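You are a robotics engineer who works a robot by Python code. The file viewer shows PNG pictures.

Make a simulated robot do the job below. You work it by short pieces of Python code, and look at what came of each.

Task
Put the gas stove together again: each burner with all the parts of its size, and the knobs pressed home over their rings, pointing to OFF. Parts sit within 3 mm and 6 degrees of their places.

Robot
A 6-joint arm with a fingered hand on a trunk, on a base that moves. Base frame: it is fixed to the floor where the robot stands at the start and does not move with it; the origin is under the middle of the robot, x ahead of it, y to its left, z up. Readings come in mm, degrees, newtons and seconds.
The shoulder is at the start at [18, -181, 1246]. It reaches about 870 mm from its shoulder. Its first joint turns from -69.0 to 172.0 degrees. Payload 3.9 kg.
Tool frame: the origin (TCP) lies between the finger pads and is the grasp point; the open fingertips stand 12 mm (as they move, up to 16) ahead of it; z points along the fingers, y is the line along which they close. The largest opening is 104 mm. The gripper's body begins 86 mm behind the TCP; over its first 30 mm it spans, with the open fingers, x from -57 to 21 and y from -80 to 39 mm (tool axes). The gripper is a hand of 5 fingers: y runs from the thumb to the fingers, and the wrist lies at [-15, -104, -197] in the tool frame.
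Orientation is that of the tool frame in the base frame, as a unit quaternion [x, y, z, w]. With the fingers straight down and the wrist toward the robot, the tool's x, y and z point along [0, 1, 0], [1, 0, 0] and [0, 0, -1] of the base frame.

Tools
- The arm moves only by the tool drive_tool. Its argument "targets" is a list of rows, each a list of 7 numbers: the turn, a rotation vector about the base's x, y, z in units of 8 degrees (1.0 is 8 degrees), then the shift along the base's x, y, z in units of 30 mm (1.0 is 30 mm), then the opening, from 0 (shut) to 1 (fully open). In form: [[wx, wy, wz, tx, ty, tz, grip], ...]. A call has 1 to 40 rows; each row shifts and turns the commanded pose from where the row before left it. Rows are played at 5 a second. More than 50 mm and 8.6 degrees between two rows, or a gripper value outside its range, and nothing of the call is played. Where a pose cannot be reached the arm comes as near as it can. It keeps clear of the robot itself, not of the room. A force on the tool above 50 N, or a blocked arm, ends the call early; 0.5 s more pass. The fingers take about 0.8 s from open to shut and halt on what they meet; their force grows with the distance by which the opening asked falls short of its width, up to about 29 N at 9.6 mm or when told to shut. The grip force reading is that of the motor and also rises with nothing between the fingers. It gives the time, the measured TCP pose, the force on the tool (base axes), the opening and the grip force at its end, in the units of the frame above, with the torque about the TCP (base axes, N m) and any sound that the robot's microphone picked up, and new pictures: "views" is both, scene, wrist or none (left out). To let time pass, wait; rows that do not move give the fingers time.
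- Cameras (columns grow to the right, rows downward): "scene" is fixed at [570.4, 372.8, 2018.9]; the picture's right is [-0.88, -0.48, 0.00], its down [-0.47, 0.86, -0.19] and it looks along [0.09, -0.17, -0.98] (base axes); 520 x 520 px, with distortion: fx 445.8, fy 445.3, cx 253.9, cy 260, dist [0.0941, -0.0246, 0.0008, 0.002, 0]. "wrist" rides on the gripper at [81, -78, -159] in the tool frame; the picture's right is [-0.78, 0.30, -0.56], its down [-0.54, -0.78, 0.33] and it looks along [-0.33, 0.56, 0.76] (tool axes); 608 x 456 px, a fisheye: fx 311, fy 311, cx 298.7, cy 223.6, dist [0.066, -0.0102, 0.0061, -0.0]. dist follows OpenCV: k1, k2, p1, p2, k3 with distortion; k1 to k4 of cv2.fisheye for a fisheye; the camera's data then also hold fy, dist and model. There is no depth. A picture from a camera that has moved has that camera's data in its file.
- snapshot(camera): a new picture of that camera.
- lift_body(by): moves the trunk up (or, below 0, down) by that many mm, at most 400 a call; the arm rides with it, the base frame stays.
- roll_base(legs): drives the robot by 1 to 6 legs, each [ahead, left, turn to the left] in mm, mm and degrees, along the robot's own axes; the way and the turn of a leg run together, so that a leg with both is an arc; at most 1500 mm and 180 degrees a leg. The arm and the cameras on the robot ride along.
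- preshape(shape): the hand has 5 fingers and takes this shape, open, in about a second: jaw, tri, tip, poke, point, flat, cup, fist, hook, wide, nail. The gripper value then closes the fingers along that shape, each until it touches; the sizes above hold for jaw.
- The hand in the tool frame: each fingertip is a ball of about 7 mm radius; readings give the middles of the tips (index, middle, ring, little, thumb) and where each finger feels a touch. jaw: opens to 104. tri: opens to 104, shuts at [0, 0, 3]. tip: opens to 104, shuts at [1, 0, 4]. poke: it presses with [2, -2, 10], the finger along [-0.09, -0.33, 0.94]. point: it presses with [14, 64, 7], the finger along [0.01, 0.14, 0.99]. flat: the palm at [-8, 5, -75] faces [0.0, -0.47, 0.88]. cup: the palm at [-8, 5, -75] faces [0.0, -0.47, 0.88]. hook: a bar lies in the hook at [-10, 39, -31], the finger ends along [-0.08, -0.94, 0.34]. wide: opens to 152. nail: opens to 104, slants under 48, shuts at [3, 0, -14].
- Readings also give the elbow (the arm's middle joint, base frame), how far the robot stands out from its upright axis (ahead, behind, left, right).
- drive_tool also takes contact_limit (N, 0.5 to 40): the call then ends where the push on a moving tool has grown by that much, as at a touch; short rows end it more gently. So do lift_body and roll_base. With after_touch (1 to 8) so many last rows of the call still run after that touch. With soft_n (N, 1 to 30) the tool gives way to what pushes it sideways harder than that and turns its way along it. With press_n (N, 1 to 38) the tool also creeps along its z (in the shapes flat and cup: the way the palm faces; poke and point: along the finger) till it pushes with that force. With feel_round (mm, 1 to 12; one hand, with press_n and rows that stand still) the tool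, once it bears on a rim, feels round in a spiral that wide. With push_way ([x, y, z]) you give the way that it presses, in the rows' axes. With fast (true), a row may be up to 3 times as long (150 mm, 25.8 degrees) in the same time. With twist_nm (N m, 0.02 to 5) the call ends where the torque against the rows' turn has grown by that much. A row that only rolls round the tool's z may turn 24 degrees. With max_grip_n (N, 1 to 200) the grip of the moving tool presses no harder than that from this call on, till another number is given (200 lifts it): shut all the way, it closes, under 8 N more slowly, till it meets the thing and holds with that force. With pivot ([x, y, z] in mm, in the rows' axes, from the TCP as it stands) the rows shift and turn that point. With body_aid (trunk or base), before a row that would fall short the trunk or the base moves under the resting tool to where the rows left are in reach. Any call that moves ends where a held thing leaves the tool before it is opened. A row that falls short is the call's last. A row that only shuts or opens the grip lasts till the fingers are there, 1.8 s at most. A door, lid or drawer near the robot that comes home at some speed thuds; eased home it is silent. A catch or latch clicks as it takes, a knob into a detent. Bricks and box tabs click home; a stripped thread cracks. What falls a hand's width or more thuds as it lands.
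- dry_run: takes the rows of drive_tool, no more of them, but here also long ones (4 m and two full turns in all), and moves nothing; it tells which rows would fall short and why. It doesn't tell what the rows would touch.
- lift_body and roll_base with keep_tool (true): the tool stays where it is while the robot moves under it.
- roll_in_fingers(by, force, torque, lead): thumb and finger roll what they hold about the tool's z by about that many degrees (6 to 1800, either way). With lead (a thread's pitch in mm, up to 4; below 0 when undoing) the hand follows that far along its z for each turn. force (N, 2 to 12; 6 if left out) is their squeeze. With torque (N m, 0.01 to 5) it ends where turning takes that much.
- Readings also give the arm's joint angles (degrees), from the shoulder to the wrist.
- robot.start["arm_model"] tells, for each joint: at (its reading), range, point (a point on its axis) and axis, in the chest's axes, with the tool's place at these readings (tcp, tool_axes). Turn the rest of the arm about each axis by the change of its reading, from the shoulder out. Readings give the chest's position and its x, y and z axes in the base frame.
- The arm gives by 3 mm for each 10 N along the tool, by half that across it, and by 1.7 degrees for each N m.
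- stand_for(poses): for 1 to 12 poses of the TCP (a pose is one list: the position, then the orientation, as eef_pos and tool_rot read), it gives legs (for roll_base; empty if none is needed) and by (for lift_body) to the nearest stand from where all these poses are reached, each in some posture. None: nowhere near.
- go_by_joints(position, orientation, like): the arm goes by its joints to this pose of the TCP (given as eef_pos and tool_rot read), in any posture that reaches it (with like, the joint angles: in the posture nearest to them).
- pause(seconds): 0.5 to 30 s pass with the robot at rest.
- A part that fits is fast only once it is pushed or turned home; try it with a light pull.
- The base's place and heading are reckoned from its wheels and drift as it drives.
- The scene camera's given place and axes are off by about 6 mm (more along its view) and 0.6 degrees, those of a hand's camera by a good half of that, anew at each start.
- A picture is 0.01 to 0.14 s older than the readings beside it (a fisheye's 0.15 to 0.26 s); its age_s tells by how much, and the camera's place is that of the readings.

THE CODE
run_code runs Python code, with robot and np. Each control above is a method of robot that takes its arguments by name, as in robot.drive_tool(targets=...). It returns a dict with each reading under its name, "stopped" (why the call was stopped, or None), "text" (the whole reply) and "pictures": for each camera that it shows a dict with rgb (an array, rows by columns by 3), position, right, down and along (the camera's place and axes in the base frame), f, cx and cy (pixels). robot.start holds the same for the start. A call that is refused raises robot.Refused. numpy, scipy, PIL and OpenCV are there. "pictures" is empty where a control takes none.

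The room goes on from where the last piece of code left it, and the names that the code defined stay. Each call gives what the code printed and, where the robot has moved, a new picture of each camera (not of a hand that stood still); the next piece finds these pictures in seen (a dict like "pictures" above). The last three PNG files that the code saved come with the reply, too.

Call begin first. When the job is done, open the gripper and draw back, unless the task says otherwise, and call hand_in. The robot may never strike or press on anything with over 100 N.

Request:
begin()

```text
The code runs in /workdir/runs/start0.
time_s: 0.0
eef_pos: [476.7, -322.8, 1065.6]
tool_rot: [0.707, 0.707, 0.0, -0.001]
wrist_force: [-0.1, 0.3, -0.3]
moment: [0.01, 0.0, 0.0]
finger_gap: 103.5
grasp_force: 0.1
shape: jaw
fingertips: [[6.7, 58.0, 3.2], [-11.0, 59.3, 4.9], [-27.8, 58.7, -0.3], [-43.1, 57.3, -19.2], [0.2, -58.3, 1.6]]
joint angles: [-20.2, 125.3, 0.0, 127.3, 55.9, -30.5, 77.6]
elbow: [120.0, -449.7, 1408.3]
trunk travel left (down, up): [-350.0, 107.0]
robot x, y, heading: [-0.9, -0.7, -0.1]
stands out: [553.0, 284.0, 284.0, 537.0]
chest position: [-20.9, -4.0, 1246.7]
chest axes: [[0.9995, 0.0001, -0.0324], [0.0, 1.0, 0.0034], [0.0324, -0.0034, 0.9995]]
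at 0 s; pictures: scene, wrist
```

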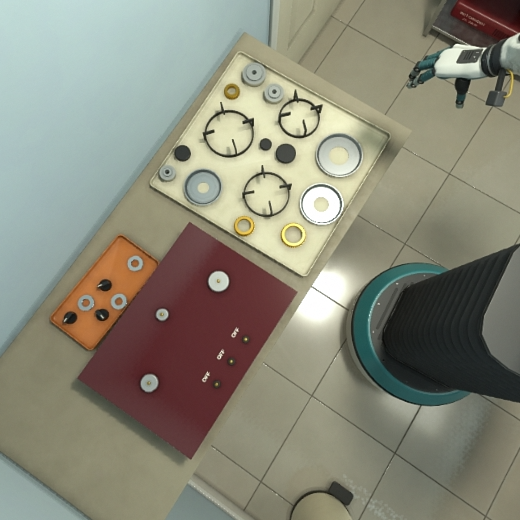

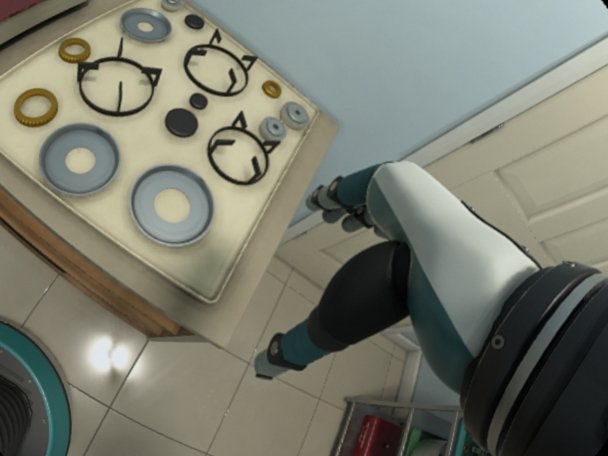

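```python
import numpy as np, cv2, os, time
from PIL import Image
print(robot.start.keys())
for k,v in robot.start.items():
    if k not in('pictures','text'): print(k,v)
for c,p in robot.start['pictures'].items():
    print(c,{k:v for k,v in p.items() if k!='rgb'})
s=robot.start['pictures']['scene']['rgb']
Image.fromarray(s[20:290,130:420]).resize((1160,1080),Image.LANCZOS).save('a.png')
Image.fromarray(s[210:470,40:310]).resize((1080,1040),Image.LANCZOS).save('b.png')
w=robot.start['pictures']['wrist']['rgb']
Image.fromarray(w[0:320,0:350]).resize((1400,1280),Image.LANCZOS).save('c.png')
print(os.getcwd(), os.listdir('.'))
```

```text
dict_keys(['stopped', 'text', 'time_s', 'eef_pos', 'tool_rot', 'wrist_force', 'moment', 'finger_gap', 'grasp_force', 'shape', 'fingertips', 'joint angles', 'elbow', 'trunk travel left (down, up)', 'robot x, y, heading', 'stands out', 'chest position', 'chest axes', 'pictures', 'arm_model'])
stopped None
time_s 0.0
eef_pos [476.7, -322.8, 1065.6]
tool_rot [0.707, 0.707, 0.0, -0.001]
wrist_force [-0.1, 0.3, -0.3]
moment [0.01, 0.0, 0.0]
finger_gap 103.5
grasp_force 0.1
shape jaw
fingertips [[6.7, 58.0, 3.2], [-11.0, 59.3, 4.9], [-27.8, 58.7, -0.3], [-43.1, 57.3, -19.2], [0.2, -58.3, 1.6]]
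joint angles [-20.2, 125.3, 0.0, 127.3, 55.9, -30.5, 77.6]
elbow [120.0, -449.7, 1408.3]
trunk travel left (down, up) [-350.0, 107.0]
robot x, y, heading [-0.9, -0.7, -0.1]
stands out [553.0, 284.0, 284.0, 537.0]
chest position [-20.9, -4.0, 1246.7]
chest axes [[0.9995, 0.0001, -0.0324], [0.0, 1.0, 0.0034], [0.0324, -0.0034, 0.9995]]
arm_model {'at': [-20.25, 125.28, 0.0, 127.3, 55.91, -30.53, 77.56], 'range': [[-66.0, 170.0], [-23.0, 147.0], [0.0, 0.0], [2.0, 144.0], [-164.0, 164.0], [-115.0, 115.0], [-172.0, 172.0]], 'point': [[39.1, -107.3, 1.4], [39.1, -177.0, 1.7], [58.9, -257.9, 55.8], [133.1, -446.6, 171.7], [215.5, -418.2, 119.7], [391.4, -329.8, 32.9], [425.9, -330.0, -9.9]], 'axis': [[-0.0001, -1.0, 0.0034], [-0.9385, 0.0013, 0.3454], [0.0, 0.0, 0.0], [0.282, 0.5802, 0.7641], [0.6256, 0.4926, -0.605], [0.7604, -0.212, 0.6138], [0.6273, -0.0045, -0.7787]], 'slides': [False, False, False, False, False, False, False], 'tcp': [502.1, -315.9, -160.9], 'tool_axes': [[0.0001, 1.0, -0.0057], [0.9995, 0.0001, 0.0323], [0.0323, -0.0057, -0.9995]]}
scene {'position': array([ 570.4,  372.8, 2018.9]), 'right': array([-0.8791, -0.4766,  0.    ]), 'down': array([-0.468 ,  0.8631, -0.1899]), 'along': array([ 0.0905, -0.1669, -0.9818]), 'f': 445.8, 'cx': 253.9, 'cy': 260.0, 'fy': 445.3, 'dist': array([ 0.0941, -0.0246,  0.0008,  0.002 ,  0.    ]), 'model': 'radial', 'age_s': 0.068}
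wrist {'position': array([ 398. , -244.1, 1224.2]), 'right': array([ 0.2956, -0.7776,  0.5551]), 'down': array([-0.7768, -0.5338, -0.3341]), 'along': array([ 0.5562, -0.3325, -0.7617]), 'f': 311.0, 'cx': 298.7, 'cy': 223.6, 'fy': 311.0, 'dist': array([ 0.066 , -0.0102,  0.0061, -0.    ]), 'model': 'fisheye', 'age_s': 0.24}
/workdir/runs/start0 ['now.json', '.link', '.new', 'a.png', '.mark', 'c.png', '.shown', 'printed.txt', 'pics', 'b.png']
at 0 s; pictures: a.png, b.png, c.png
```

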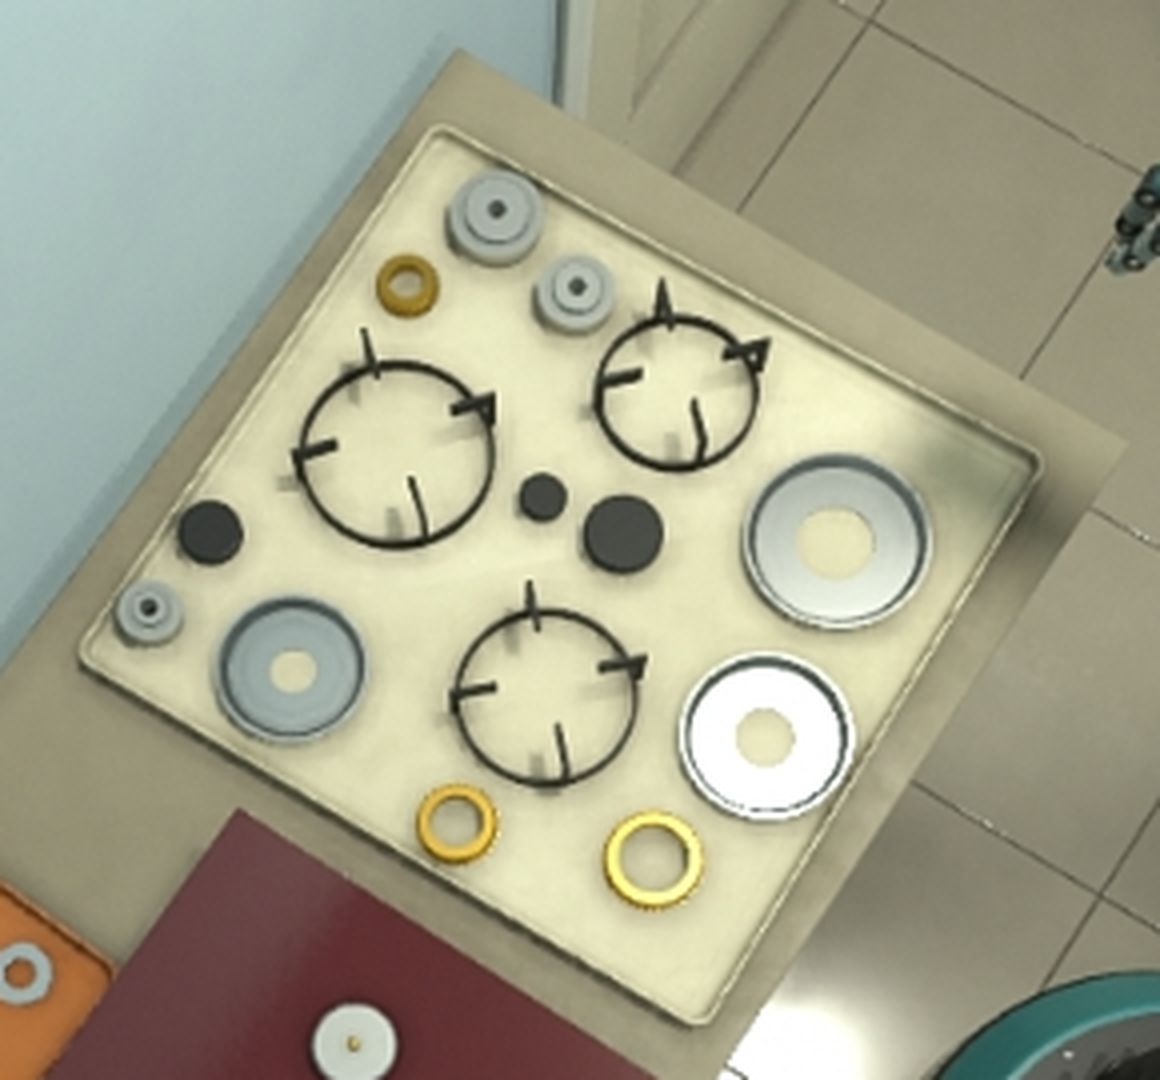

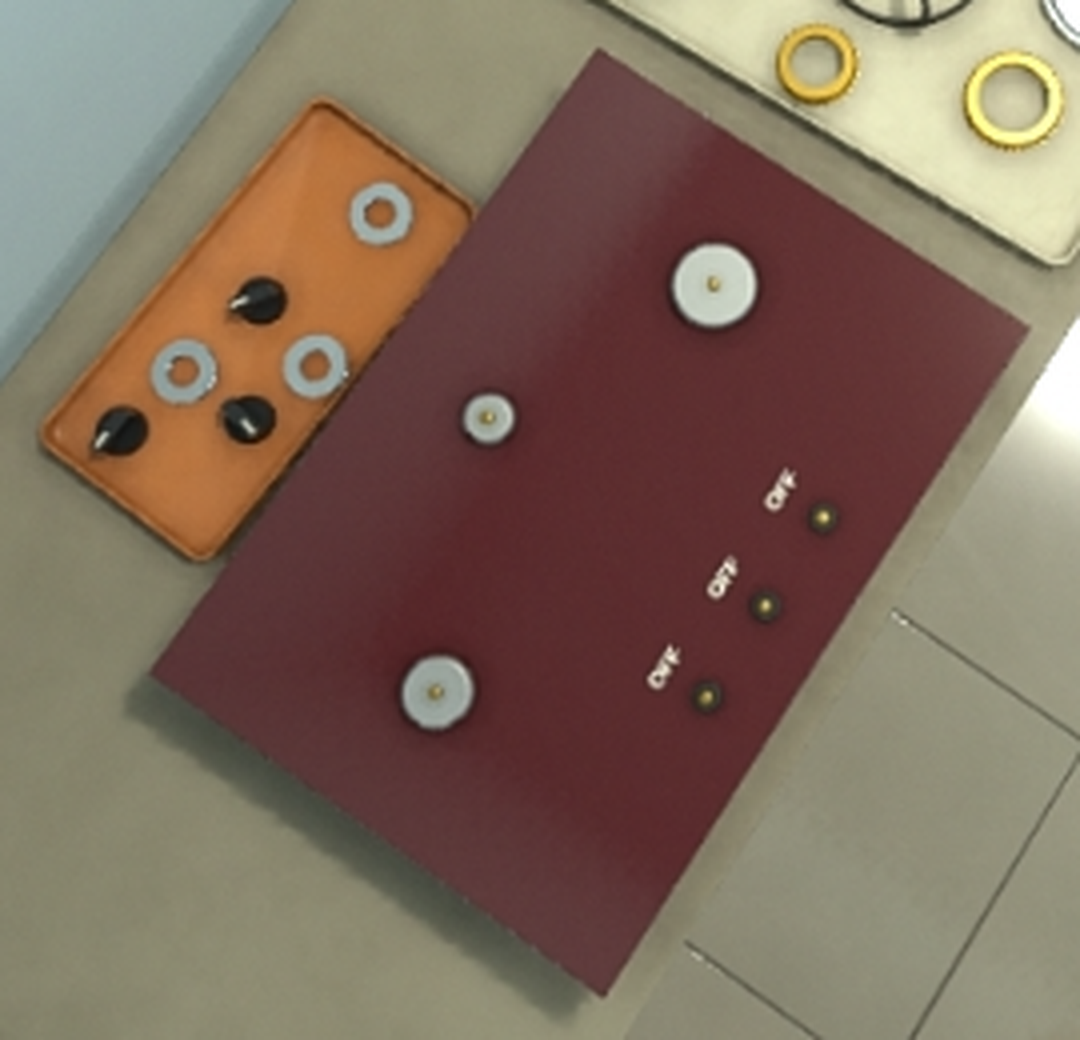

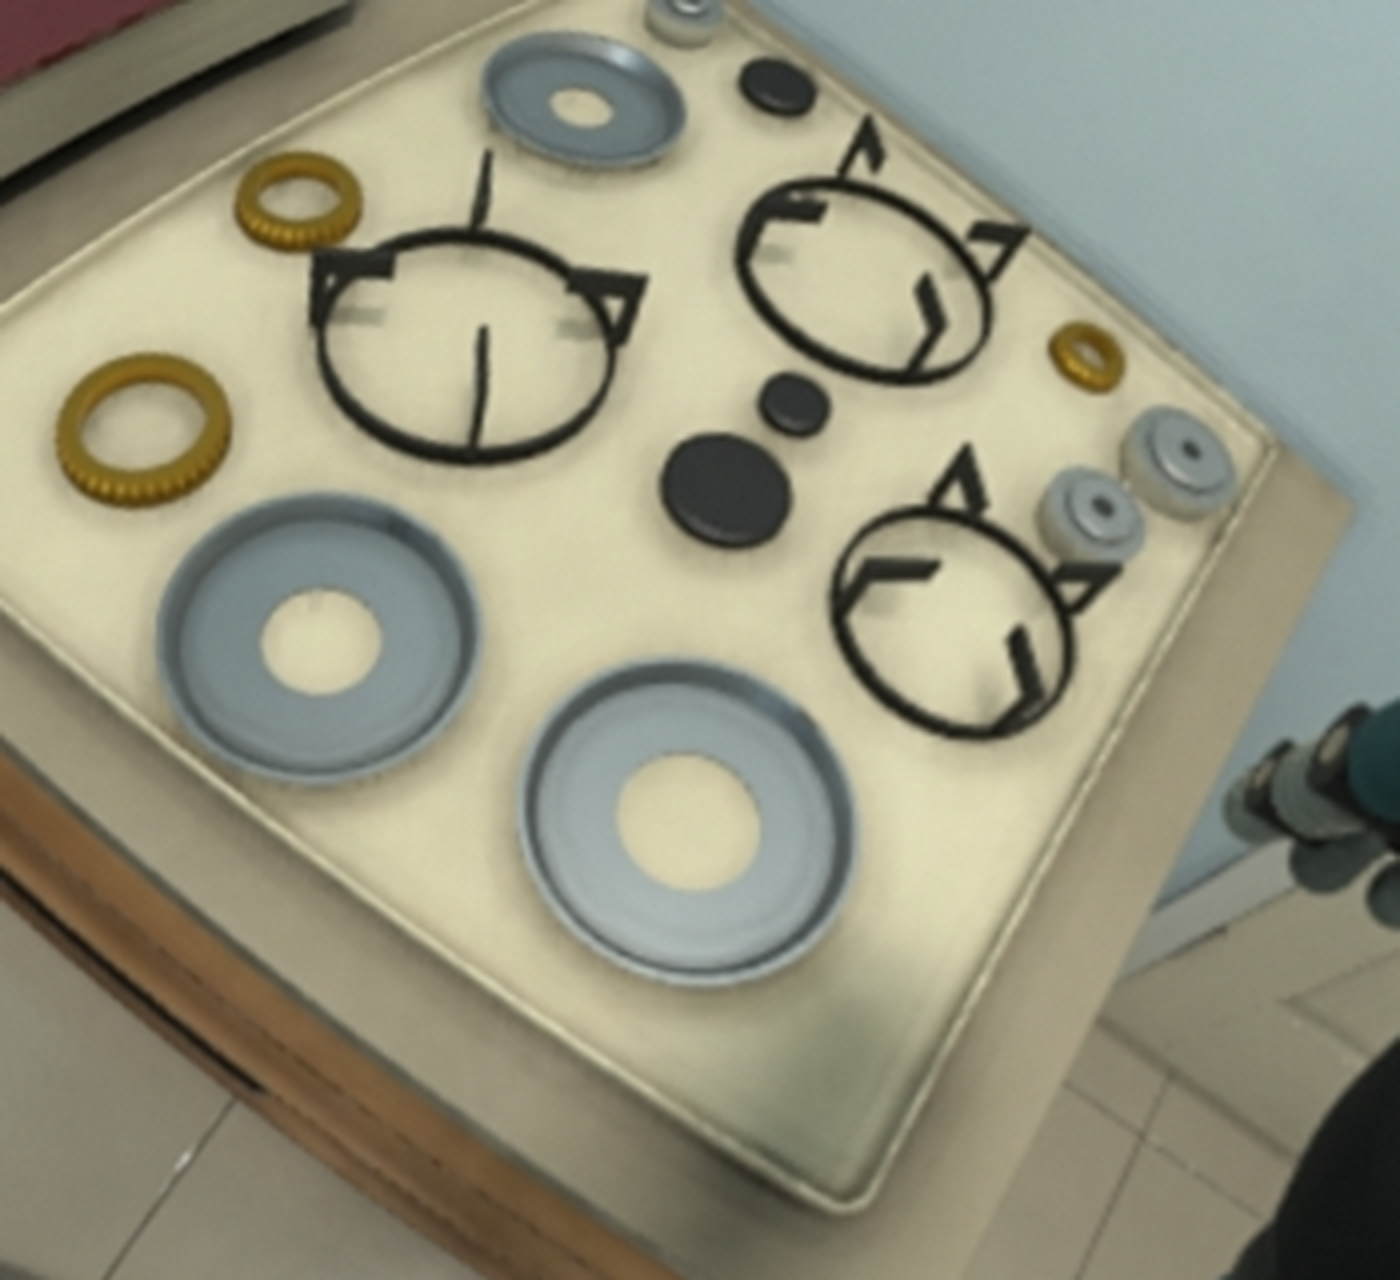

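```python
from scipy.spatial.transform import Rotation as Rot
from scipy.optimize import least_squares
np.set_printoptions(precision=2,suppress=True,linewidth=160)
def camR(p):
    R=np.array([p['right'],p['down'],p['along']],float).T
    u,s,vt=np.linalg.svd(R); return u@vt
def Kmat(p): return np.array([[p['f'],0,p['cx']],[0,p['fy'],p['cy']],[0,0,1.]])
def rays(p,uv):
    uv=np.array(uv,float).reshape(-1,2)
    if p['model']=='fisheye':
        x=(uv[:,0]-p['cx'])/p['f']; y=(uv[:,1]-p['cy'])/p['fy']
        td=np.hypot(x,y); k=p['dist']; th=td.copy()
        for i in range(12):
            f=th*(1+k[0]*th**2+k[1]*th**4+k[2]*th**6+k[3]*th**8)-td
            df=1+3*k[0]*th**2+5*k[1]*th**4+7*k[2]*th**6+9*k[3]*th**8
            th-=f/df
        s=np.sin(th)/np.maximum(td,1e-9)
        d=np.c_[x*s,y*s,np.cos(th)]
    else:
        n=cv2.undistortPoints(uv.reshape(-1,1,2),Kmat(p),np.array(p['dist'],float)).reshape(-1,2)
        d=np.c_[n,np.ones(len(n))]; d/=np.linalg.norm(d,axis=1)[:,None]
    return d@camR(p).T
def proj(p,X):
    X=np.array(X,float).reshape(-1,3)
    c=(X-np.array(p['position']))@camR(p)
    k=p['dist']
    if p['model']=='fisheye':
        r=np.hypot(c[:,0],c[:,1]); th=np.arctan2(r,c[:,2])
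        td=th*(1+k[0]*th**2+k[1]*th**4+k[2]*th**6+k[3]*th**8)
        s=td/np.maximum(r,1e-9)
        return np.c_[p['f']*c[:,0]*s+p['cx'],p['fy']*c[:,1]*s+p['cy']]
    x=c[:,0]/c[:,2]; y=c[:,1]/c[:,2]; r2=x*x+y*y
    g=1+k[0]*r2+k[1]*r2**2+k[4]*r2**3
    xd=x*g+2*k[2]*x*y+k[3]*(r2+2*x*x); yd=y*g+k[2]*(r2+2*y*y)+2*k[3]*x*y
    return np.c_[p['f']*xd+p['cx'],p['fy']*yd+p['cy']]
def onz(p,uv,z):
    d=rays(p,uv); o=np.array(p['position'],float)
    t=(z-o[2])/d[:,2]; return o+d*t[:,None]
def tri(obs):
    A=np.zeros((3,3));b=np.zeros(3)
    L=[]
    for p,uv in obs:
        d=rays(p,uv)[0]; M=np.eye(3)-np.outer(d,d); A+=M; b+=M@p['position']; L.append((M,p['position']))
    X=np.linalg.solve(A,b)
    return X,np.array([np.linalg.norm(M@(X-o)) for M,o in L])
S0=robot.start['pictures']['scene']; W0=robot.start['pictures']['wrist']
a=lambda x,y:((x+.5)/4-.5+130,(y+.5)/4-.5+20)
b=lambda x,y:((x+.5)/4-.5+40,(y+.5)/4-.5+210)
c=lambda x,y:((x+.5)/4-.5,(y+.5)/4-.5)
for n,u,v in [('dishL',(836,544),(689,822)),('dishM',(765,738),(321,642)),('dishS',(293,671),(581,107)),('capL',(624,533),(726,488)),('capS',(543,496),(795,403)),('capM',(210,532),(778,85)),('baseL',(497,209),(1190,451)),('baseM',(577,287),(1102,508)),('crL',(654,859),(144,420)),('crM',(458,822),(298,194)),('crS',(408,283),(1088,352)),('corner',(1128,440),(887,1390)),('corner2',(458,48),(1355,500))]:
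    print(n,*tri([(S0,a(*u)),(W0,c(*v))]))
```

```text
dishL [ 614.46 -229.57  782.64] [0.69 0.69]
dishM [592.44 -74.14 780.66] [0.7 0.7]
dishS [916.53  45.01 781.55] [1.68 1.68]
capL [ 753.42 -159.88  790.59] [1.61 1.61]
capS [ 819.14 -156.96  790.37] [1.84 1.84]
capM [1019.51  -15.73  790.11] [2.13 2.13]
baseL [ 953.7  -332.37  803.59] [2.84 2.84]
baseM [ 872.23 -306.73  803.03] [2.25 2.25]
crL [621.07  45.21 787.51] [0.32 0.32]
crM [755.57  88.54 788.67] [1.32 1.32]
crS [ 987.64 -256.03  789.57] [3.26 3.26]
corner [ 462.31 -391.02  794.02] [3.62 3.62]
corner2 [1049.89 -445.64  783.  ] [3.56 3.56]
at 0 s; pictures: none, as the robot has not moved
```

```python
def rect(p,z,x0,x1,y0,y1,res=1.0,grid=50,interp=cv2.INTER_CUBIC):
    # picture: up = +x, left = +y
    xs=np.arange(x1,x0,-res); ys=np.arange(y1,y0,-res)
    Y,X=np.meshgrid(ys,xs)
    P=np.c_[X.ravel(),Y.ravel(),np.full(X.size,z)]
    uv=proj(p,P).reshape(X.shape+(2,)).astype(np.float32)
    im=cv2.remap(np.ascontiguousarray(p['rgb']),uv[...,0],uv[...,1],interp)
    if grid:
        ov=im.copy()
        for x in np.arange(np.ceil(x0/grid)*grid,x1,grid):
            r=int(round((x1-x)/res)); cv2.line(ov,(0,r),(im.shape[1],r),(0,255,255),1)
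        for y in np.arange(np.ceil(y0/grid)*grid,y1,grid):
            r=int(round((y1-y)/res)); cv2.line(ov,(r,0),(r,im.shape[0]),(0,255,255),1)
        im=cv2.addWeighted(im,0.75,ov,0.25,0)
        for x in np.arange(np.ceil(x0/grid)*grid,x1,grid):
            r=int(round((x1-x)/res)); cv2.putText(im,str(int(x)),(2,r-2),0,0.4,(255,0,0),1)
        for y in np.arange(np.ceil(y0/grid)*grid,y1,grid):
            r=int(round((y1-y)/res)); cv2.putText(im,str(int(y)),(r+2,12),0,0.4,(255,0,0),1)
    return im
def save(im,n): Image.fromarray(im).save(n)
save(rect(S0,785,200,1250,-550,1000,1.0,100),'a.png')
save(rect(S0,0,-400,1250,-950,1400,2.0,200),'b.png')
```

```text
at 0 s; pictures: a.png, b.png
```

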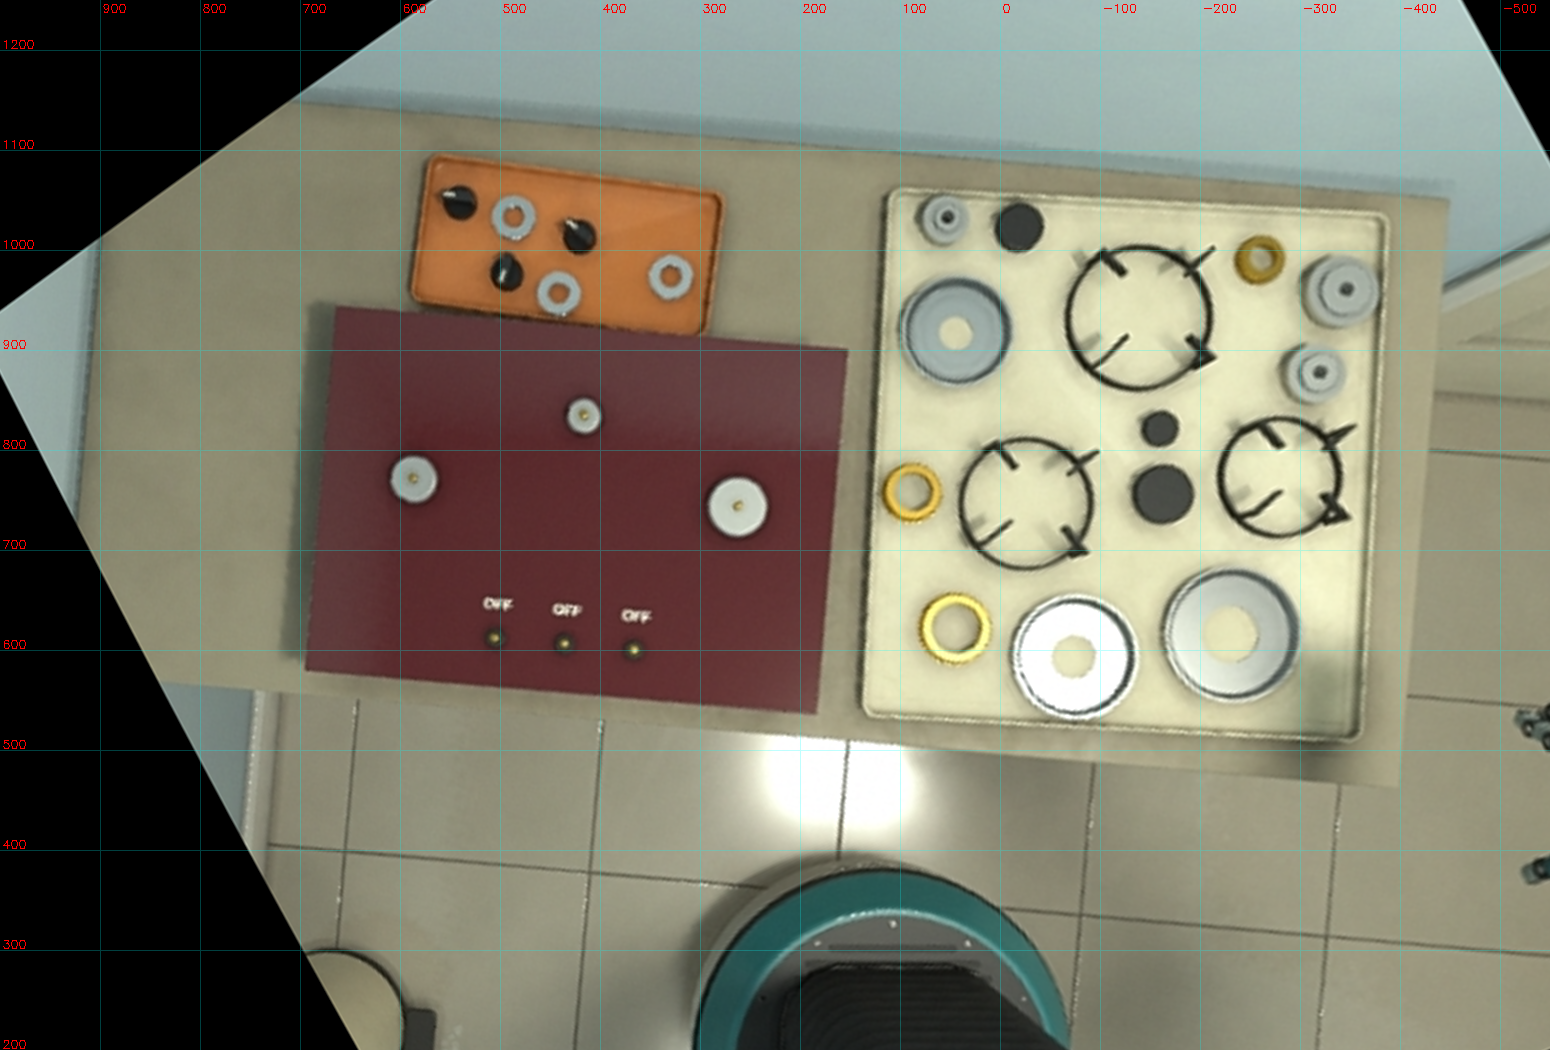

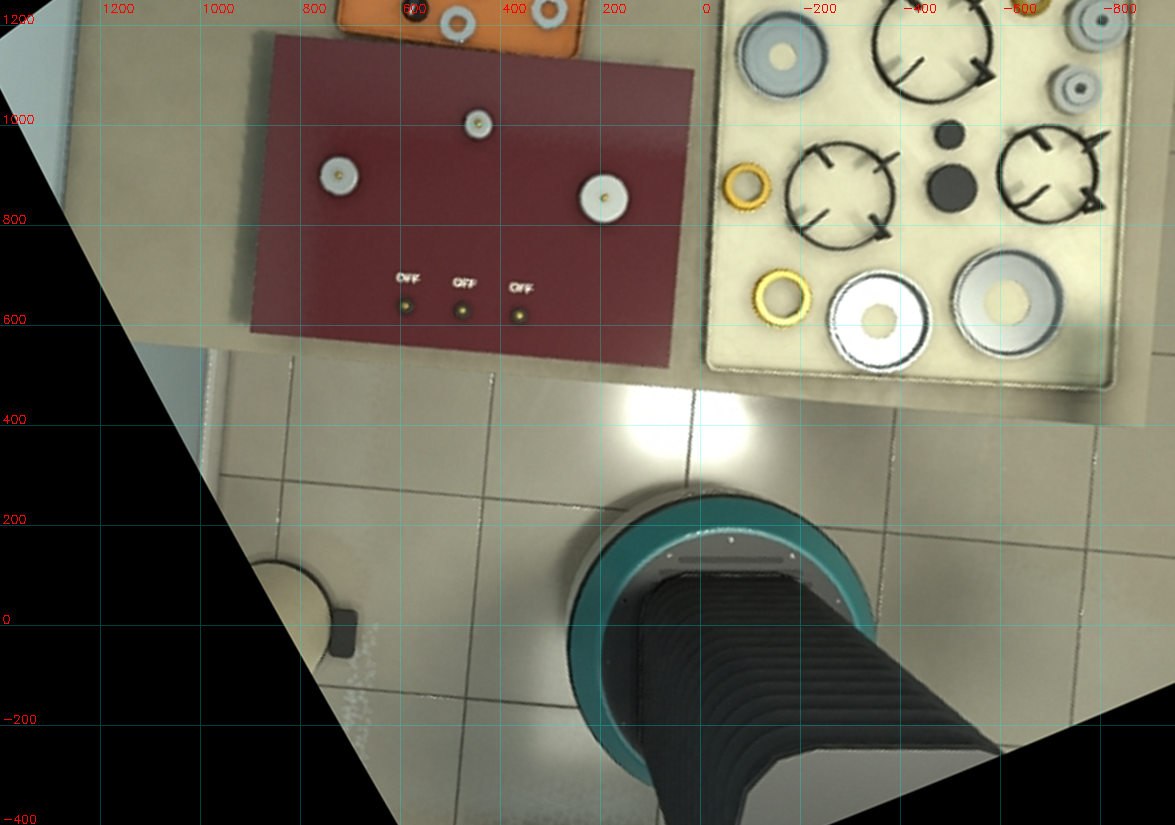

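```python
R0=np.array([[0,1,0],[1,0,0],[0,0,-1.]]).T
def Rz(d): return Rot.from_euler('z',d,degrees=True).as_matrix()
def Rd(yaw=0): return Rz(yaw)@R0
def quat(R): return [float(x) for x in Rot.from_matrix(R).as_quat()]
def pose(p,R): return [float(x) for x in p]+quat(R)
for nm,ps in [('baseL',[pose([953,-332,795],Rd(0))]),('capM',[pose([1020,-15,790],Rd(0))]),('knob',[pose([1045,540,800],Rd(0))]),('burnM',[pose([760,580,850],Rd(0))]),('dishL',[pose([614,-230,790],Rd(0))]),
  ('tray',[pose([953,-332,795],Rd(0)),pose([1020,-15,790],Rd(0)),pose([592,-74,790],Rd(0))])]:
    try:
        r=robot.stand_for(poses=ps); print(nm,r['text'])
    except Exception as e: print(nm,e)
print(robot.start['text'])
```

```text
baseL legs: [[150.0, -150.0, 0.0], [0.0, 0.0, 30.0]]
by: -300.0
capM legs: [[150.0, 75.0, 0.0], [0.0, 0.0, 30.0]]
by: -300.0
knob legs: [[225.0, 375.0, 0.0], [0.0, 0.0, 60.0]]
by: -300.0
burnM legs: [[150.0, 300.0, 0.0], [0.0, 0.0, 30.0]]
by: -200.0
dishL legs: []
by: -100.0
tray legs: [[150.0, 75.0, 0.0], [0.0, 0.0, 15.0]]
by: -300.0
time_s: 0.0
eef_pos: [476.7, -322.8, 1065.6]
tool_rot: [0.707, 0.707, 0.0, -0.001]
wrist_force: [-0.1, 0.3, -0.3]
moment: [0.01, 0.0, 0.0]
finger_gap: 103.5
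grasp_force: 0.1
shape: jaw
fingertips: [[6.7, 58.0, 3.2], [-11.0, 59.3, 4.9], [-27.8, 58.7, -0.3], [-43.1, 57.3, -19.2], [0.2, -58.3, 1.6]]
joint angles: [-20.2, 125.3, 0.0, 127.3, 55.9, -30.5, 77.6]
elbow: [120.0, -449.7, 1408.3]
trunk travel left (down, up): [-350.0, 107.0]
robot x, y, heading: [-0.9, -0.7, -0.1]
stands out: [553.0, 284.0, 284.0, 537.0]
chest position: [-20.9, -4.0, 1246.7]
chest axes: [[0.9995, 0.0001, -0.0324], [0.0, 1.0, 0.0034], [0.0324, -0.0034, 0.9995]]
at 0 s; pictures: scene, wrist
```

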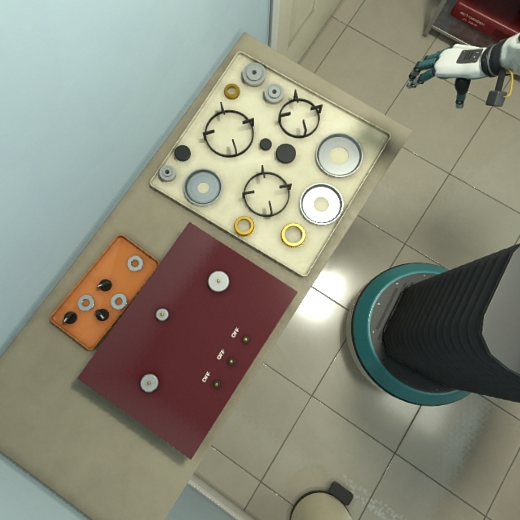

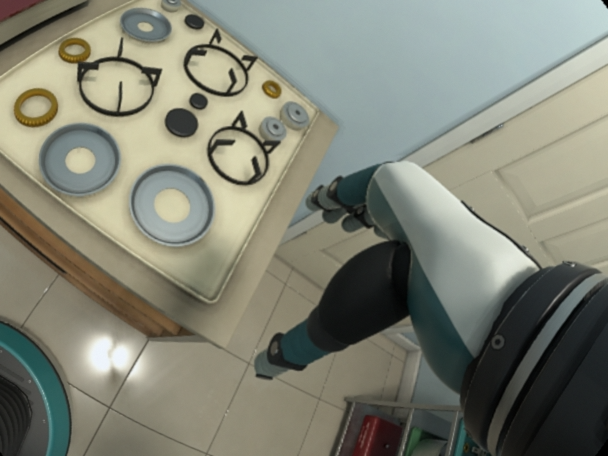

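```python
for nm,ps in [('all',[pose([953,-332,795],Rd(-20)),pose([1020,-15,790],Rd(0)),pose([592,-74,790],Rd(0)),pose([760,580,850],Rd(40)),pose([830,415,850],Rd(20)),pose([614,-230,790],Rd(0))]),
 ('all0',[pose([953,-332,795],Rd(0)),pose([1020,-15,790],Rd(0)),pose([592,-74,790],Rd(0)),pose([760,580,850],Rd(0)),pose([830,415,850],Rd(0)),pose([614,-230,790],Rd(0))]),
 ('all2',[pose([953,-332,795],Rd(-40)),pose([1020,-15,790],Rd(-10)),pose([592,-74,790],Rd(-20)),pose([760,580,850],Rd(50)),pose([830,415,850],Rd(30)),pose([614,-230,790],Rd(-40))]),
 ('knobs',[pose([1045,540,800],Rd(0)),pose([975,330,790],Rd(0)),pose([600,365,850],Rd(0)),pose([610,505,850],Rd(0))]),
 ('knobs2',[pose([1045,540,800],Rd(20)),pose([975,330,790],Rd(20)),pose([600,365,850],Rd(20)),pose([610,505,850],Rd(20))]),
 ]:
    try:
        r=robot.stand_for(poses=ps); print(nm,r['text'])
    except Exception as e: print(nm,e)
```

```text
all legs: None
by: None
all0 legs: None
by: None
all2 legs: None
by: None
knobs legs: None
by: None
knobs2 legs: None
by: None
at 0 s; pictures: scene, wrist
```

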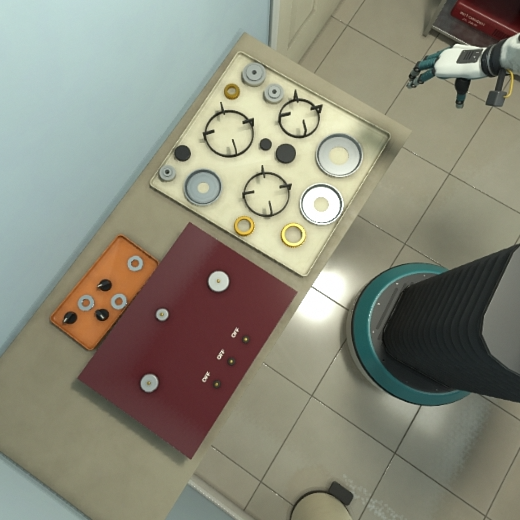

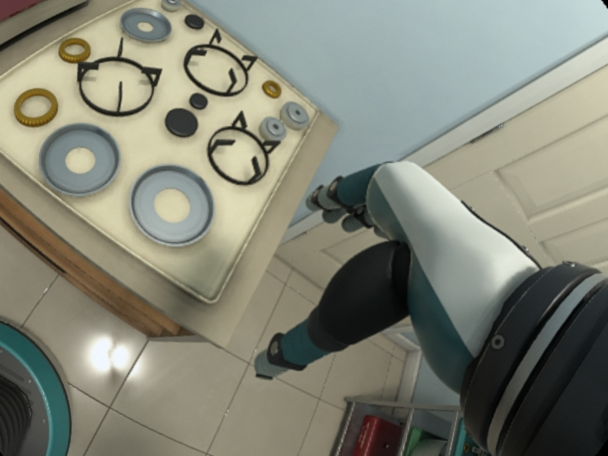

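```python
AM=robot.start['arm_model']
JI=[0,1,3,4,5,6]
def fk_chest(q,full=False):
    T=np.eye(4); pts=[]
    for i in range(7):
        pt=np.array(AM['point'][i]); pts.append(T[:3,:3]@pt+T[:3,3])
        if i==2: continue
        ax=np.array(AM['axis'][i]); ax=ax/np.linalg.norm(ax)
        R=Rot.from_rotvec(ax*np.radians(q[i]-AM['at'][i])).as_matrix()
        M=np.eye(4); M[:3,:3]=R; M[:3,3]=pt-R@pt; T=T@M
    p=T[:3,:3]@np.array(AM['tcp'])+T[:3,3]; R=T[:3,:3]@np.array(AM['tool_axes']).T
    return (p,R,pts) if full else (p,R)
ST={'r':robot.start}
LOG=[]
def upd(r):
    if 'eef_pos' in r: ST['r']=r; LOG.append({k:v for k,v in r.items() if k not in('pictures','text')})
    return r
def P(): return np.array(ST['r']['eef_pos'],float)
def RR(): return Rot.from_quat(ST['r']['tool_rot']).as_matrix()
def brief(r=None):
    r=r or ST['r']
    R=Rot.from_quat(r['tool_rot']).as_matrix()
    e=Rot.from_matrix(R@R0.T).as_euler('xyz',degrees=True)
    extra={k:v for k,v in r.items() if k not in ('stopped','text','time_s','eef_pos','tool_rot','wrist_force','moment','finger_gap','grasp_force','shape','fingertips','joint angles','elbow','trunk travel left (down, up)','robot x, y, heading','stands out','chest position','chest axes','pictures','arm_model')}
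    print('t',r['time_s'],'p',r['eef_pos'],'e',e.round(1),'F',r['wrist_force'],'gap',r['finger_gap'],'gf',r['grasp_force'],'STOP:'+str(r['stopped']) if r['stopped'] else '',extra if extra else '')
r=upd(robot.drive_tool(targets=[[0,0,0,0,0,1,1]]*4)); print(r['text'])
r=upd(robot.lift_body(by=-150)); print(r['text'])
```

```text
time_s: 2.1
eef_pos: [476.7, -322.2, 1184.7]
tool_rot: [0.707, 0.707, 0.0, -0.001]
wrist_force: [0.1, -0.1, -0.4]
moment: [0.01, 0.01, -0.01]
finger_gap: 103.5
grasp_force: 0.0
shape: jaw
fingertips: [[6.7, 58.0, 3.2], [-11.0, 59.3, 4.9], [-27.8, 58.7, -0.3], [-43.1, 57.3, -19.2], [0.2, -58.3, 1.6]]
joint angles: [-5.6, 143.5, 0.0, 123.6, 102.2, -25.8, 49.2]
elbow: [80.5, -378.3, 1505.8]
joints allow a turn about the tool's z of: [10.0, 0.0]
trunk travel left (down, up): [-350.0, 107.0]
robot x, y, heading: [-0.9, -0.7, -0.1]
stands out: [553.0, 284.0, 284.0, 458.0]
chest position: [-21.2, -3.6, 1246.7]
chest axes: [[0.9995, 0.0001, -0.0323], [0.0, 1.0, 0.0031], [0.0323, -0.0031, 0.9995]]
time_s: 4.5
eef_pos: [475.7, -320.7, 1036.4]
tool_rot: [0.707, 0.707, -0.002, 0.001]
wrist_force: [-0.1, -0.8, -0.6]
moment: [0.01, -0.03, 0.01]
finger_gap: 103.5
grasp_force: 0.0
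shape: jaw
fingertips: [[6.7, 58.0, 3.2], [-11.0, 59.3, 4.9], [-27.8, 58.7, -0.3], [-43.1, 57.3, -19.2], [0.2, -58.3, 1.6]]
joint angles: [11.8, 134.1, 0.0, 130.4, 95.7, -36.5, 52.0]
elbow: [75.3, -421.1, 1320.2]
trunk travel left (down, up): [-200.0, 257.0]
robot x, y, heading: [-0.9, -0.7, -0.1]
stands out: [551.0, 284.0, 284.0, 503.0]
chest position: [16.5, -3.5, 1095.0]
chest axes: [[0.9852, 0.0005, -0.1716], [0.0, 1.0, 0.0031], [0.1716, -0.003, 0.9852]]
at 4 s; pictures: scene, wrist
```

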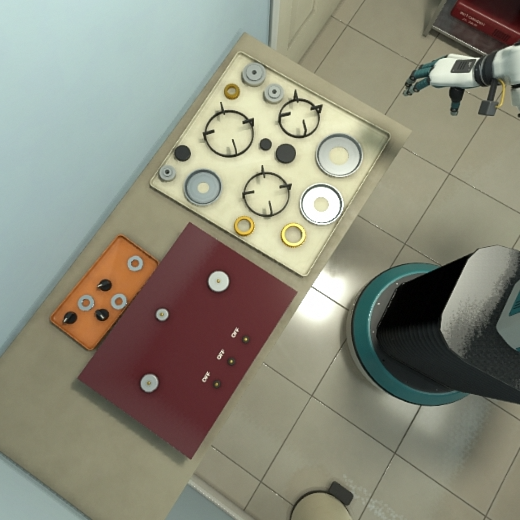

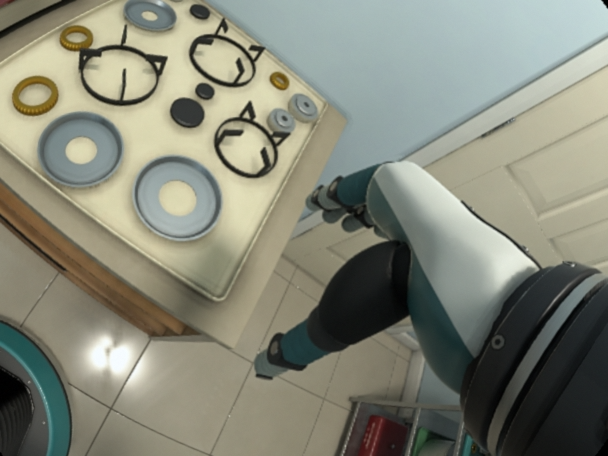

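```python
def chest_of(r): 
    A=np.array(r['chest axes']).T; u,s,vt=np.linalg.svd(A); return np.array(r['chest position']),u@vt
for r in LOG[-2:]:
    cp,cR=chest_of(r); p,R=fk_chest(r['joint angles']); print(cR@p+cp,r['eef_pos'])
RNG=np.array(AM['range'])
AXS=[np.array(a)/(np.linalg.norm(a) or 1) for a in AM['axis']]; PTS=np.array(AM['point']); AT=np.array(AM['at']); TCP0=np.array(AM['tcp']); TR0=np.array(AM['tool_axes']).T
def rod(a,t):
    K=np.array([[0,-a[2],a[1]],[a[2],0,-a[0]],[-a[1],a[0],0]]); return np.eye(3)+np.sin(t)*K+(1-np.cos(t))*K@K
def fkj(q):
    R=np.eye(3); t=np.zeros(3); ax=[];pp=[]
    for i in JI:
        ax.append(R@AXS[i]); pp.append(R@PTS[i]+t)
        M=rod(AXS[i],np.radians(q[i]-AT[i])); t=R@(PTS[i]-M@PTS[i])+t; R=R@M
    p=R@TCP0+t; ax=np.array(ax); pp=np.array(pp)
    J=np.r_[np.cross(ax,p-pp).T,ax.T*300]
    return p,R@TR0,J,pp
def ik(p,R,q0,it=40):
    q=np.array(q0,float)
    for k in range(it):
        pc,Rc,J,pp=fkj(q)
        e=np.r_[p-pc,cv2.Rodrigues(R@Rc.T)[0].ravel()*300]
        n=np.linalg.norm(e)
        if n<0.3: break
        if n>120: e*=120/n
        dq=J.T@np.linalg.solve(J@J.T+100*np.eye(6),e)
        q[JI]+=np.degrees(dq); q=np.clip(q,RNG[:,0],RNG[:,1])
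    return q,n,pp
def chest_model(d,bx=0,by=0,h=0):
    cp=np.array([-21+0.25*d,-3.5,1246.7-d]); cR=Rot.from_euler('y',1.85+0.0535*d,degrees=True).as_matrix()
    return Rz(h)@cp+[bx,by,0],Rz(h)@cR
def ikw(p,R,ch,q0=None):
    cp,cR=ch
    q,n,pp=ik(cR.T@(np.array(p,float)-cp),cR.T@R,q0 if q0 is not None else [20,100,0,90,50,-20,70])
    return q,n,pp@cR.T+cp
for d in (150,300):
  for yaw in (0,30,60,-30):
    print('d',d,'yaw',yaw)
    ch=chest_model(d)
    for x in range(900,349,-100):
        s=''
        for y in range(400,-801,-100):
            q,n,pp=ikw([x,y,800],Rd(yaw),ch)
            s+=('%4d'%q[3] if n<1 else '   .')
        print(x,s)
print('   ',''.join('%4d'%(y/10) for y in range(400,-801,-100)))
```

```text
[ 475.23 -317.92 1188.76] [476.7, -322.2, 1184.7]
[ 474.6  -317.45 1040.55] [475.7, -320.7, 1036.4]
d 150 yaw 0
900    .   .   .   .   .   .   .   .   .   .   .   .   .
800    .   .   .   .   .   .   .   .   .   .   .   .   .
700    .   .   .   .   .   .   .   .   .   .   .   .   .
600    .   .   .   .   .   .   .  99   .   .   .   .   .
500    .   .   .   .   .   .   . 122 116 104  73   .   .
400    .   .   .   .   .   .   . 143   .   .   .   .   .
d 150 yaw 30
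900    .   .   .   .   .   .   .   .   .   .   .   .   .
800    .   .   .   .   .   .   .   .   .   .   .   .   .
700    .   .   .   .   .   .   .   .   .   .   .   .   .
600    .   .   .   .   .  97  99  94  83   .   .   .   .
500    .   .   .   .   .   .   . 115   .  90  60   .   .
400    .   .   .   .   .   . 139   .   .   .   .  28   .
d 150 yaw 60
900    .   .   .   .   .   .   .   .   .   .   .   .   .
800    .   .   .   .   .   .   .   .   .   .   .   .   .
700    .   .   .   .   .   .   .   .   .   .   .   .   .
600    .   .   .   .  85  90  89  80  62   .   .   .   .
500    .   .   .   .   .   .   . 108  94  71   .   .   .
400    .   .   .   .   .   . 137   .   .   .  62   .   .
d 150 yaw -30
900    .   .   .   .   .   .   .   .   .   .   .   .   .
800    .   .   .   .   .   .   .   .   .   .   .   .   .
700    .   .   .   .   .   .   .   .   .   .   .   .   .
600    .   .   .   .   .   .   .   .  99  87  66   .   .
500    .   .   .   .   .   .   . 127 120 108  92  58   .
400    .   .   .   .   .   .   .   .   .   .   .   .  41
d 300 yaw 0
900    .   .   .   .   .   .   .   .   .   .   .   .   .
800    .   .   .   .   .   .   .   .   .   .   .   .   .
700    .   .   .   .   .   .   .   .   .   .   .   .   .
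600    .   .   .   .   .   .   . 118 108  89   .   .   .
500    .   .   .   .   .   .   . 138   .   .   .  46   .
400    .   .   .   .   .   .   .   .   .   .   .   .   .
d 300 yaw 30
900    .   .   .   .   .   .   .   .   .   .   .   .   .
800    .   .   .   .   .   .   .   .   .   .   .   .   .
700    .   .   .   .   .   .   .   .  55   .   .   .   .
600    .   .   .   .   .   .   .   .   .   .   .   .   .
500    .   .   .   .   .   . 137 130   .   .  72   .   .
400    .   .   .   .   .   .   .   .   .   .   .  50   .
d 300 yaw 60
900    .   .   .   .   .   .   .   .   .   .   .   .   .
800    .   .   .   .   .   .   .   .   .   .   .   .   .
700    .   .   .   .   .   .   .   .   .   .   .   .   .
600    .   .   .   .   .   .   .   .   .   .   .   .   .
500    .   .   .   .   .   .   .   . 103  82   .   .   .
400    .   .   .   .   .   .   .   .   .   .   .   .   .
d 300 yaw -30
900    .   .   .   .   .   .   .   .   .   .   .   .   .
800    .   .   .   .   .   .   .   .   .   .   .   .   .
700    .   .   .   .   .   .   .   .   .   .   .   .   .
600    .   .   .   .   .   .   .   . 113 100  81   .   .
500    .   .   .   .   .   .   . 140 132   .   .  75   .
400    .   .   .   .   .   .   .   .   .   .   .   .   .
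      40  30  20  10   0 -10 -20 -30 -40 -50 -60 -70 -80
at 4 s; pictures: none, as the robot has not moved
```

```python
def ik(p,R,q0,it=80):
    q=np.array(q0,float); lo=RNG[JI,0]; hi=RNG[JI,1]
    for k in range(it):
        pc,Rc,J,pp=fkj(q)
        e=np.r_[p-pc,cv2.Rodrigues(R@Rc.T)[0].ravel()*300]
        n=np.linalg.norm(e)
        if n<0.3: break
        if n>100: e*=100/n
        lam=max(1,min(n,30))**2*0.3
        dq=J.T@np.linalg.solve(J@J.T+lam*np.eye(6),e)
        blk=((q[JI]<=lo)&(dq<0))|((q[JI]>=hi)&(dq>0))
        if blk.any():
            J=J*(~blk); dq=J.T@np.linalg.solve(J@J.T+lam*np.eye(6),e)
        m=np.abs(dq).max()
        if m>0.3: dq*=0.3/m
        if m<1e-4: break
        q[JI]+=np.degrees(dq); q=np.clip(q,RNG[:,0],RNG[:,1])
    return q,n,pp
rs=np.random.RandomState(0)
SEEDS=[[20,100,0,90,50,-20,70],[60,60,0,70,0,-50,90],[60,20,0,60,0,-60,60],[40,130,0,80,90,-40,40],[70,90,0,60,40,-60,70]]
def ikall(p,R,ch,nr=0):
    out=[]
    for s in SEEDS+[rs.uniform(RNG[:,0],RNG[:,1]) for i in range(nr)]:
        q,n,pp=ikw(p,R,ch,s)
        if n<1 and not any(np.abs(q-o).max()<3 for o in out): out.append(q)
    return out
t0=time.time()
ch=chest_model(300)
for p in ([800,-180,800],[700,-180,800],[600,-180,800],[700,100,800],[700,-400,800]):
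    print(p); 
    for q in ikall(p,Rd(0),ch,25): print('  ',q.round(0))
print(time.time()-t0)
```

```text
[800, -180, 800]
   [ 91.  -5.   0.  47.  -4. -83.   3.]
[700, -180, 800]
   [  74.   -7.    0.   85.   -7. -104.    1.]
[600, -180, 800]
[700, 100, 800]
[700, -400, 800]
   [ 77.  23.   0.  74.  22. -98.  -6.]
   [-29. 143.   0.  67.  -8.  28. 150.]
   [  78.   36.    0.   62. -147.   91.  164.]
0.9374394416809082
at 4 s; pictures: none, as the robot has not moved
```

```python
SE={'dn':[[70,10,0,70,10,-90,0],[60,50,0,90,40,-80,20]],'up':[[0,120,0,90,50,-20,90],[-20,135,0,60,0,20,140],[30,100,0,70,60,-50,70]]}
def sols(p,R,ch):
    out=[]
    for s in SE['dn']+SE['up']:
        q,n,pp=ikw(p,R,ch,s)
        if n<1 and not any(np.abs(q-o[0]).max()<3 for o in out): out.append((q,pp[2]))
    return out
t0=time.time()
for d in (50,150,250):
  for yaw in (-30,0,30,60):
    print('d',d,'yaw',yaw)
    ch=chest_model(d)
    for x in range(800,299,-100):
        s=''
        for y in range(300,-801,-100):
            o=sols([x,y,820],Rd(yaw),ch)
            s+=('%5d'%max(e[2] for q,e in o) if o else '    .')
        print(x,s)
print('   ',''.join('%5d'%(y) for y in range(300,-801,-100)),time.time()-t0)
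```

```text
d 50 yaw -30
800     .    .    .    .    .    .    .    .    .    .    .    .
700     .    .    .    . 1020  999 1002 1035    .    .    .    .
600     .    .    .    .    .  924  919  935  969 1040    .    .
500     .    .    .    .    .  891  879 1275 1252  990 1042    .
400     .    .    .    .    .    . 1275 1221    .    . 1086    .
300     .    .    .    .    .    . 1206    .    .    .    . 1114
d 50 yaw 0
800     .    .    .    .    .    .    .    .    .    .    .    .
700     .    .    . 1029  998  989 1002 1060    .    .    .    .
600     .    .    .    .  931  915  921  948  993    .    .    .
500     .    .    .    .    .  879 1284  938  988 1017    .    .
400     .    .    .    .    . 1289 1245    .    . 1123 1073    .
300     .    .    .    .    .    .    .    .    .    .    .    .
d 50 yaw 30
800     .    .    .    .    .    .    .    .    .    .    .    .
700     .    .    . 1039 1015 1018 1066    .    .    .    .    .
600     .    .    .    .  930  926  944  982 1081    .    .    .
500     .    .    .    .  896  882  915 1270 1228 1072    .    .
400     .    .    .    .    . 1288 1032 1105 1226 1089    .    .
300     .    .    .    .    . 1220    .    .    .    . 1103    .
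d 50 yaw 60
800     .    .    .    .    .    .    .    .    .    .    .    .
700     .    .    .    .    .    .    .    .    .    .    .    .
600     .    .    .  967  953  959  988 1068    .    .    .    .
500     .    .    .    .  899  903 1271  979 1029    .    .    .
400     .    .    .    .  875  889 1254 1231 1219 1062    .    .
300     .    .    .    .  880 1013    .    .    . 1153    .    .
d 150 yaw -30
800     .    .    .    .    .    .    .    .    .    .    .    .
700     .    .    .    .  914  897  897  916  967    .    .    .
600     .    .    .    .    .  839  831 1234 1207 1182    .    .
500     .    .    .    .    .  812 1260 1195 1137 1135 1169    .
400     .    .    .    .    .    .  770    .    .    .    . 1088
300     .    .    .    .    .    .    .    .    .    .    .    .
d 150 yaw 0
800     .    .    .    .    .    .    .    .    .    .    .    .
700     .    .    .    .  899  889  897  927 1016    .    .    .
600     .    .    .    .  850  829 1238 1213 1176 1123    .    .
500     .    .    .    .    .  794 1216 1150 1138 1134  999    .
400     .    .    .    .    .  778    .    .    .    .    .    .
300     .    .    .    .    .    .    .    .    .    .    .    .
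d 150 yaw 30
800     .    .    .    .    .    .    .    .    .    .    .    .
700     .    .    .  926  907  907  929  992    .    .    .    .
600     .    .    .    .  845  837 1239 1192 1147    .    .    .
500     .    .    .    .  818  795 1211 1163 1147 1129    .    .
400     .    .    .    .    .    .    .    .    .    . 1022    .
300     .    .    .    .    .    .    .    .    .    .    .    .
d 150 yaw 60
800     .    .    .    .    .    .    .    .    .    .    .    .
700     .    . 1017  965  952  966    .    .    .    .    .    .
600     .    .    .  879  861  865 1199 1155    .    .    .    .
500     .    .    .    .    . 1265 1208 1179 1151    .    .    .
400     .    .    .    .    . 1206 1017    .    . 1118    .    .
300     .    .    .    .    .    .    .    .    .    .    .    .
d 250 yaw -30
800     .    .    .    .  972  936  946    .    .    .    .    .
700     .    .    .    .  841  826  824  840  879    .    .    .
600     .    .    .    .    .  776  767 1186 1151 1132 1006    .
500     .    .    .    .    .    . 1206 1066    .    . 1059    .
400     .    .    .    .    .    .    .    .    .    .    . 1014
300     .    .    .    .    .    .    .    .    .    .    .    .
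d 250 yaw 0
800     .    .    .  997  928  920  948    .    .    .    .    .
700     .    .    .    .  828  818  824 1129 1078    .    .    .
600     .    .    .    .    .  766 1201 1174 1162 1076    .    .
500     .    .    .    .    .    . 1127    .    .  995 1040    .
400     .    .    .    .    .    .    .    .    .    .    .    .
300     .    .    .    .    .    .    .    .    .    .    . 1002
d 250 yaw 30
800     .    .    .    .  970    .    .    .    .    .    .    .
700     .    .    .  851  834  832  850 1093    .    .    .    .
600     .    .    .    .    .    . 1163 1127 1094    .    .    .
500     .    .    .    .    . 1204 1144 1030 1023 1053    .    .
400     .    .    .    .    .    .    .    .    .    . 1016    .
300     .    .    .    .    .    .    .    .    .    .    .    .
d 250 yaw 60
800     .    .    .    .    .    .    .    .    .    .    .    .
700     .    .    .  878  867  876  913    .    .    .    .    .
600     .    .    .    .    .    . 1150 1112 1034    .    .    .
500     .    .    .    .    . 1182 1125 1088 1077    .    .    .
400     .    .    .    .    . 1105    .    .    . 1017    .    .
300     .    .    .    .    .    .    .    .    .    .    .    .
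      300  200  100    0 -100 -200 -300 -400 -500 -600 -700 -800 35.31538772583008
at 4 s; pictures: none, as the robot has not moved
```

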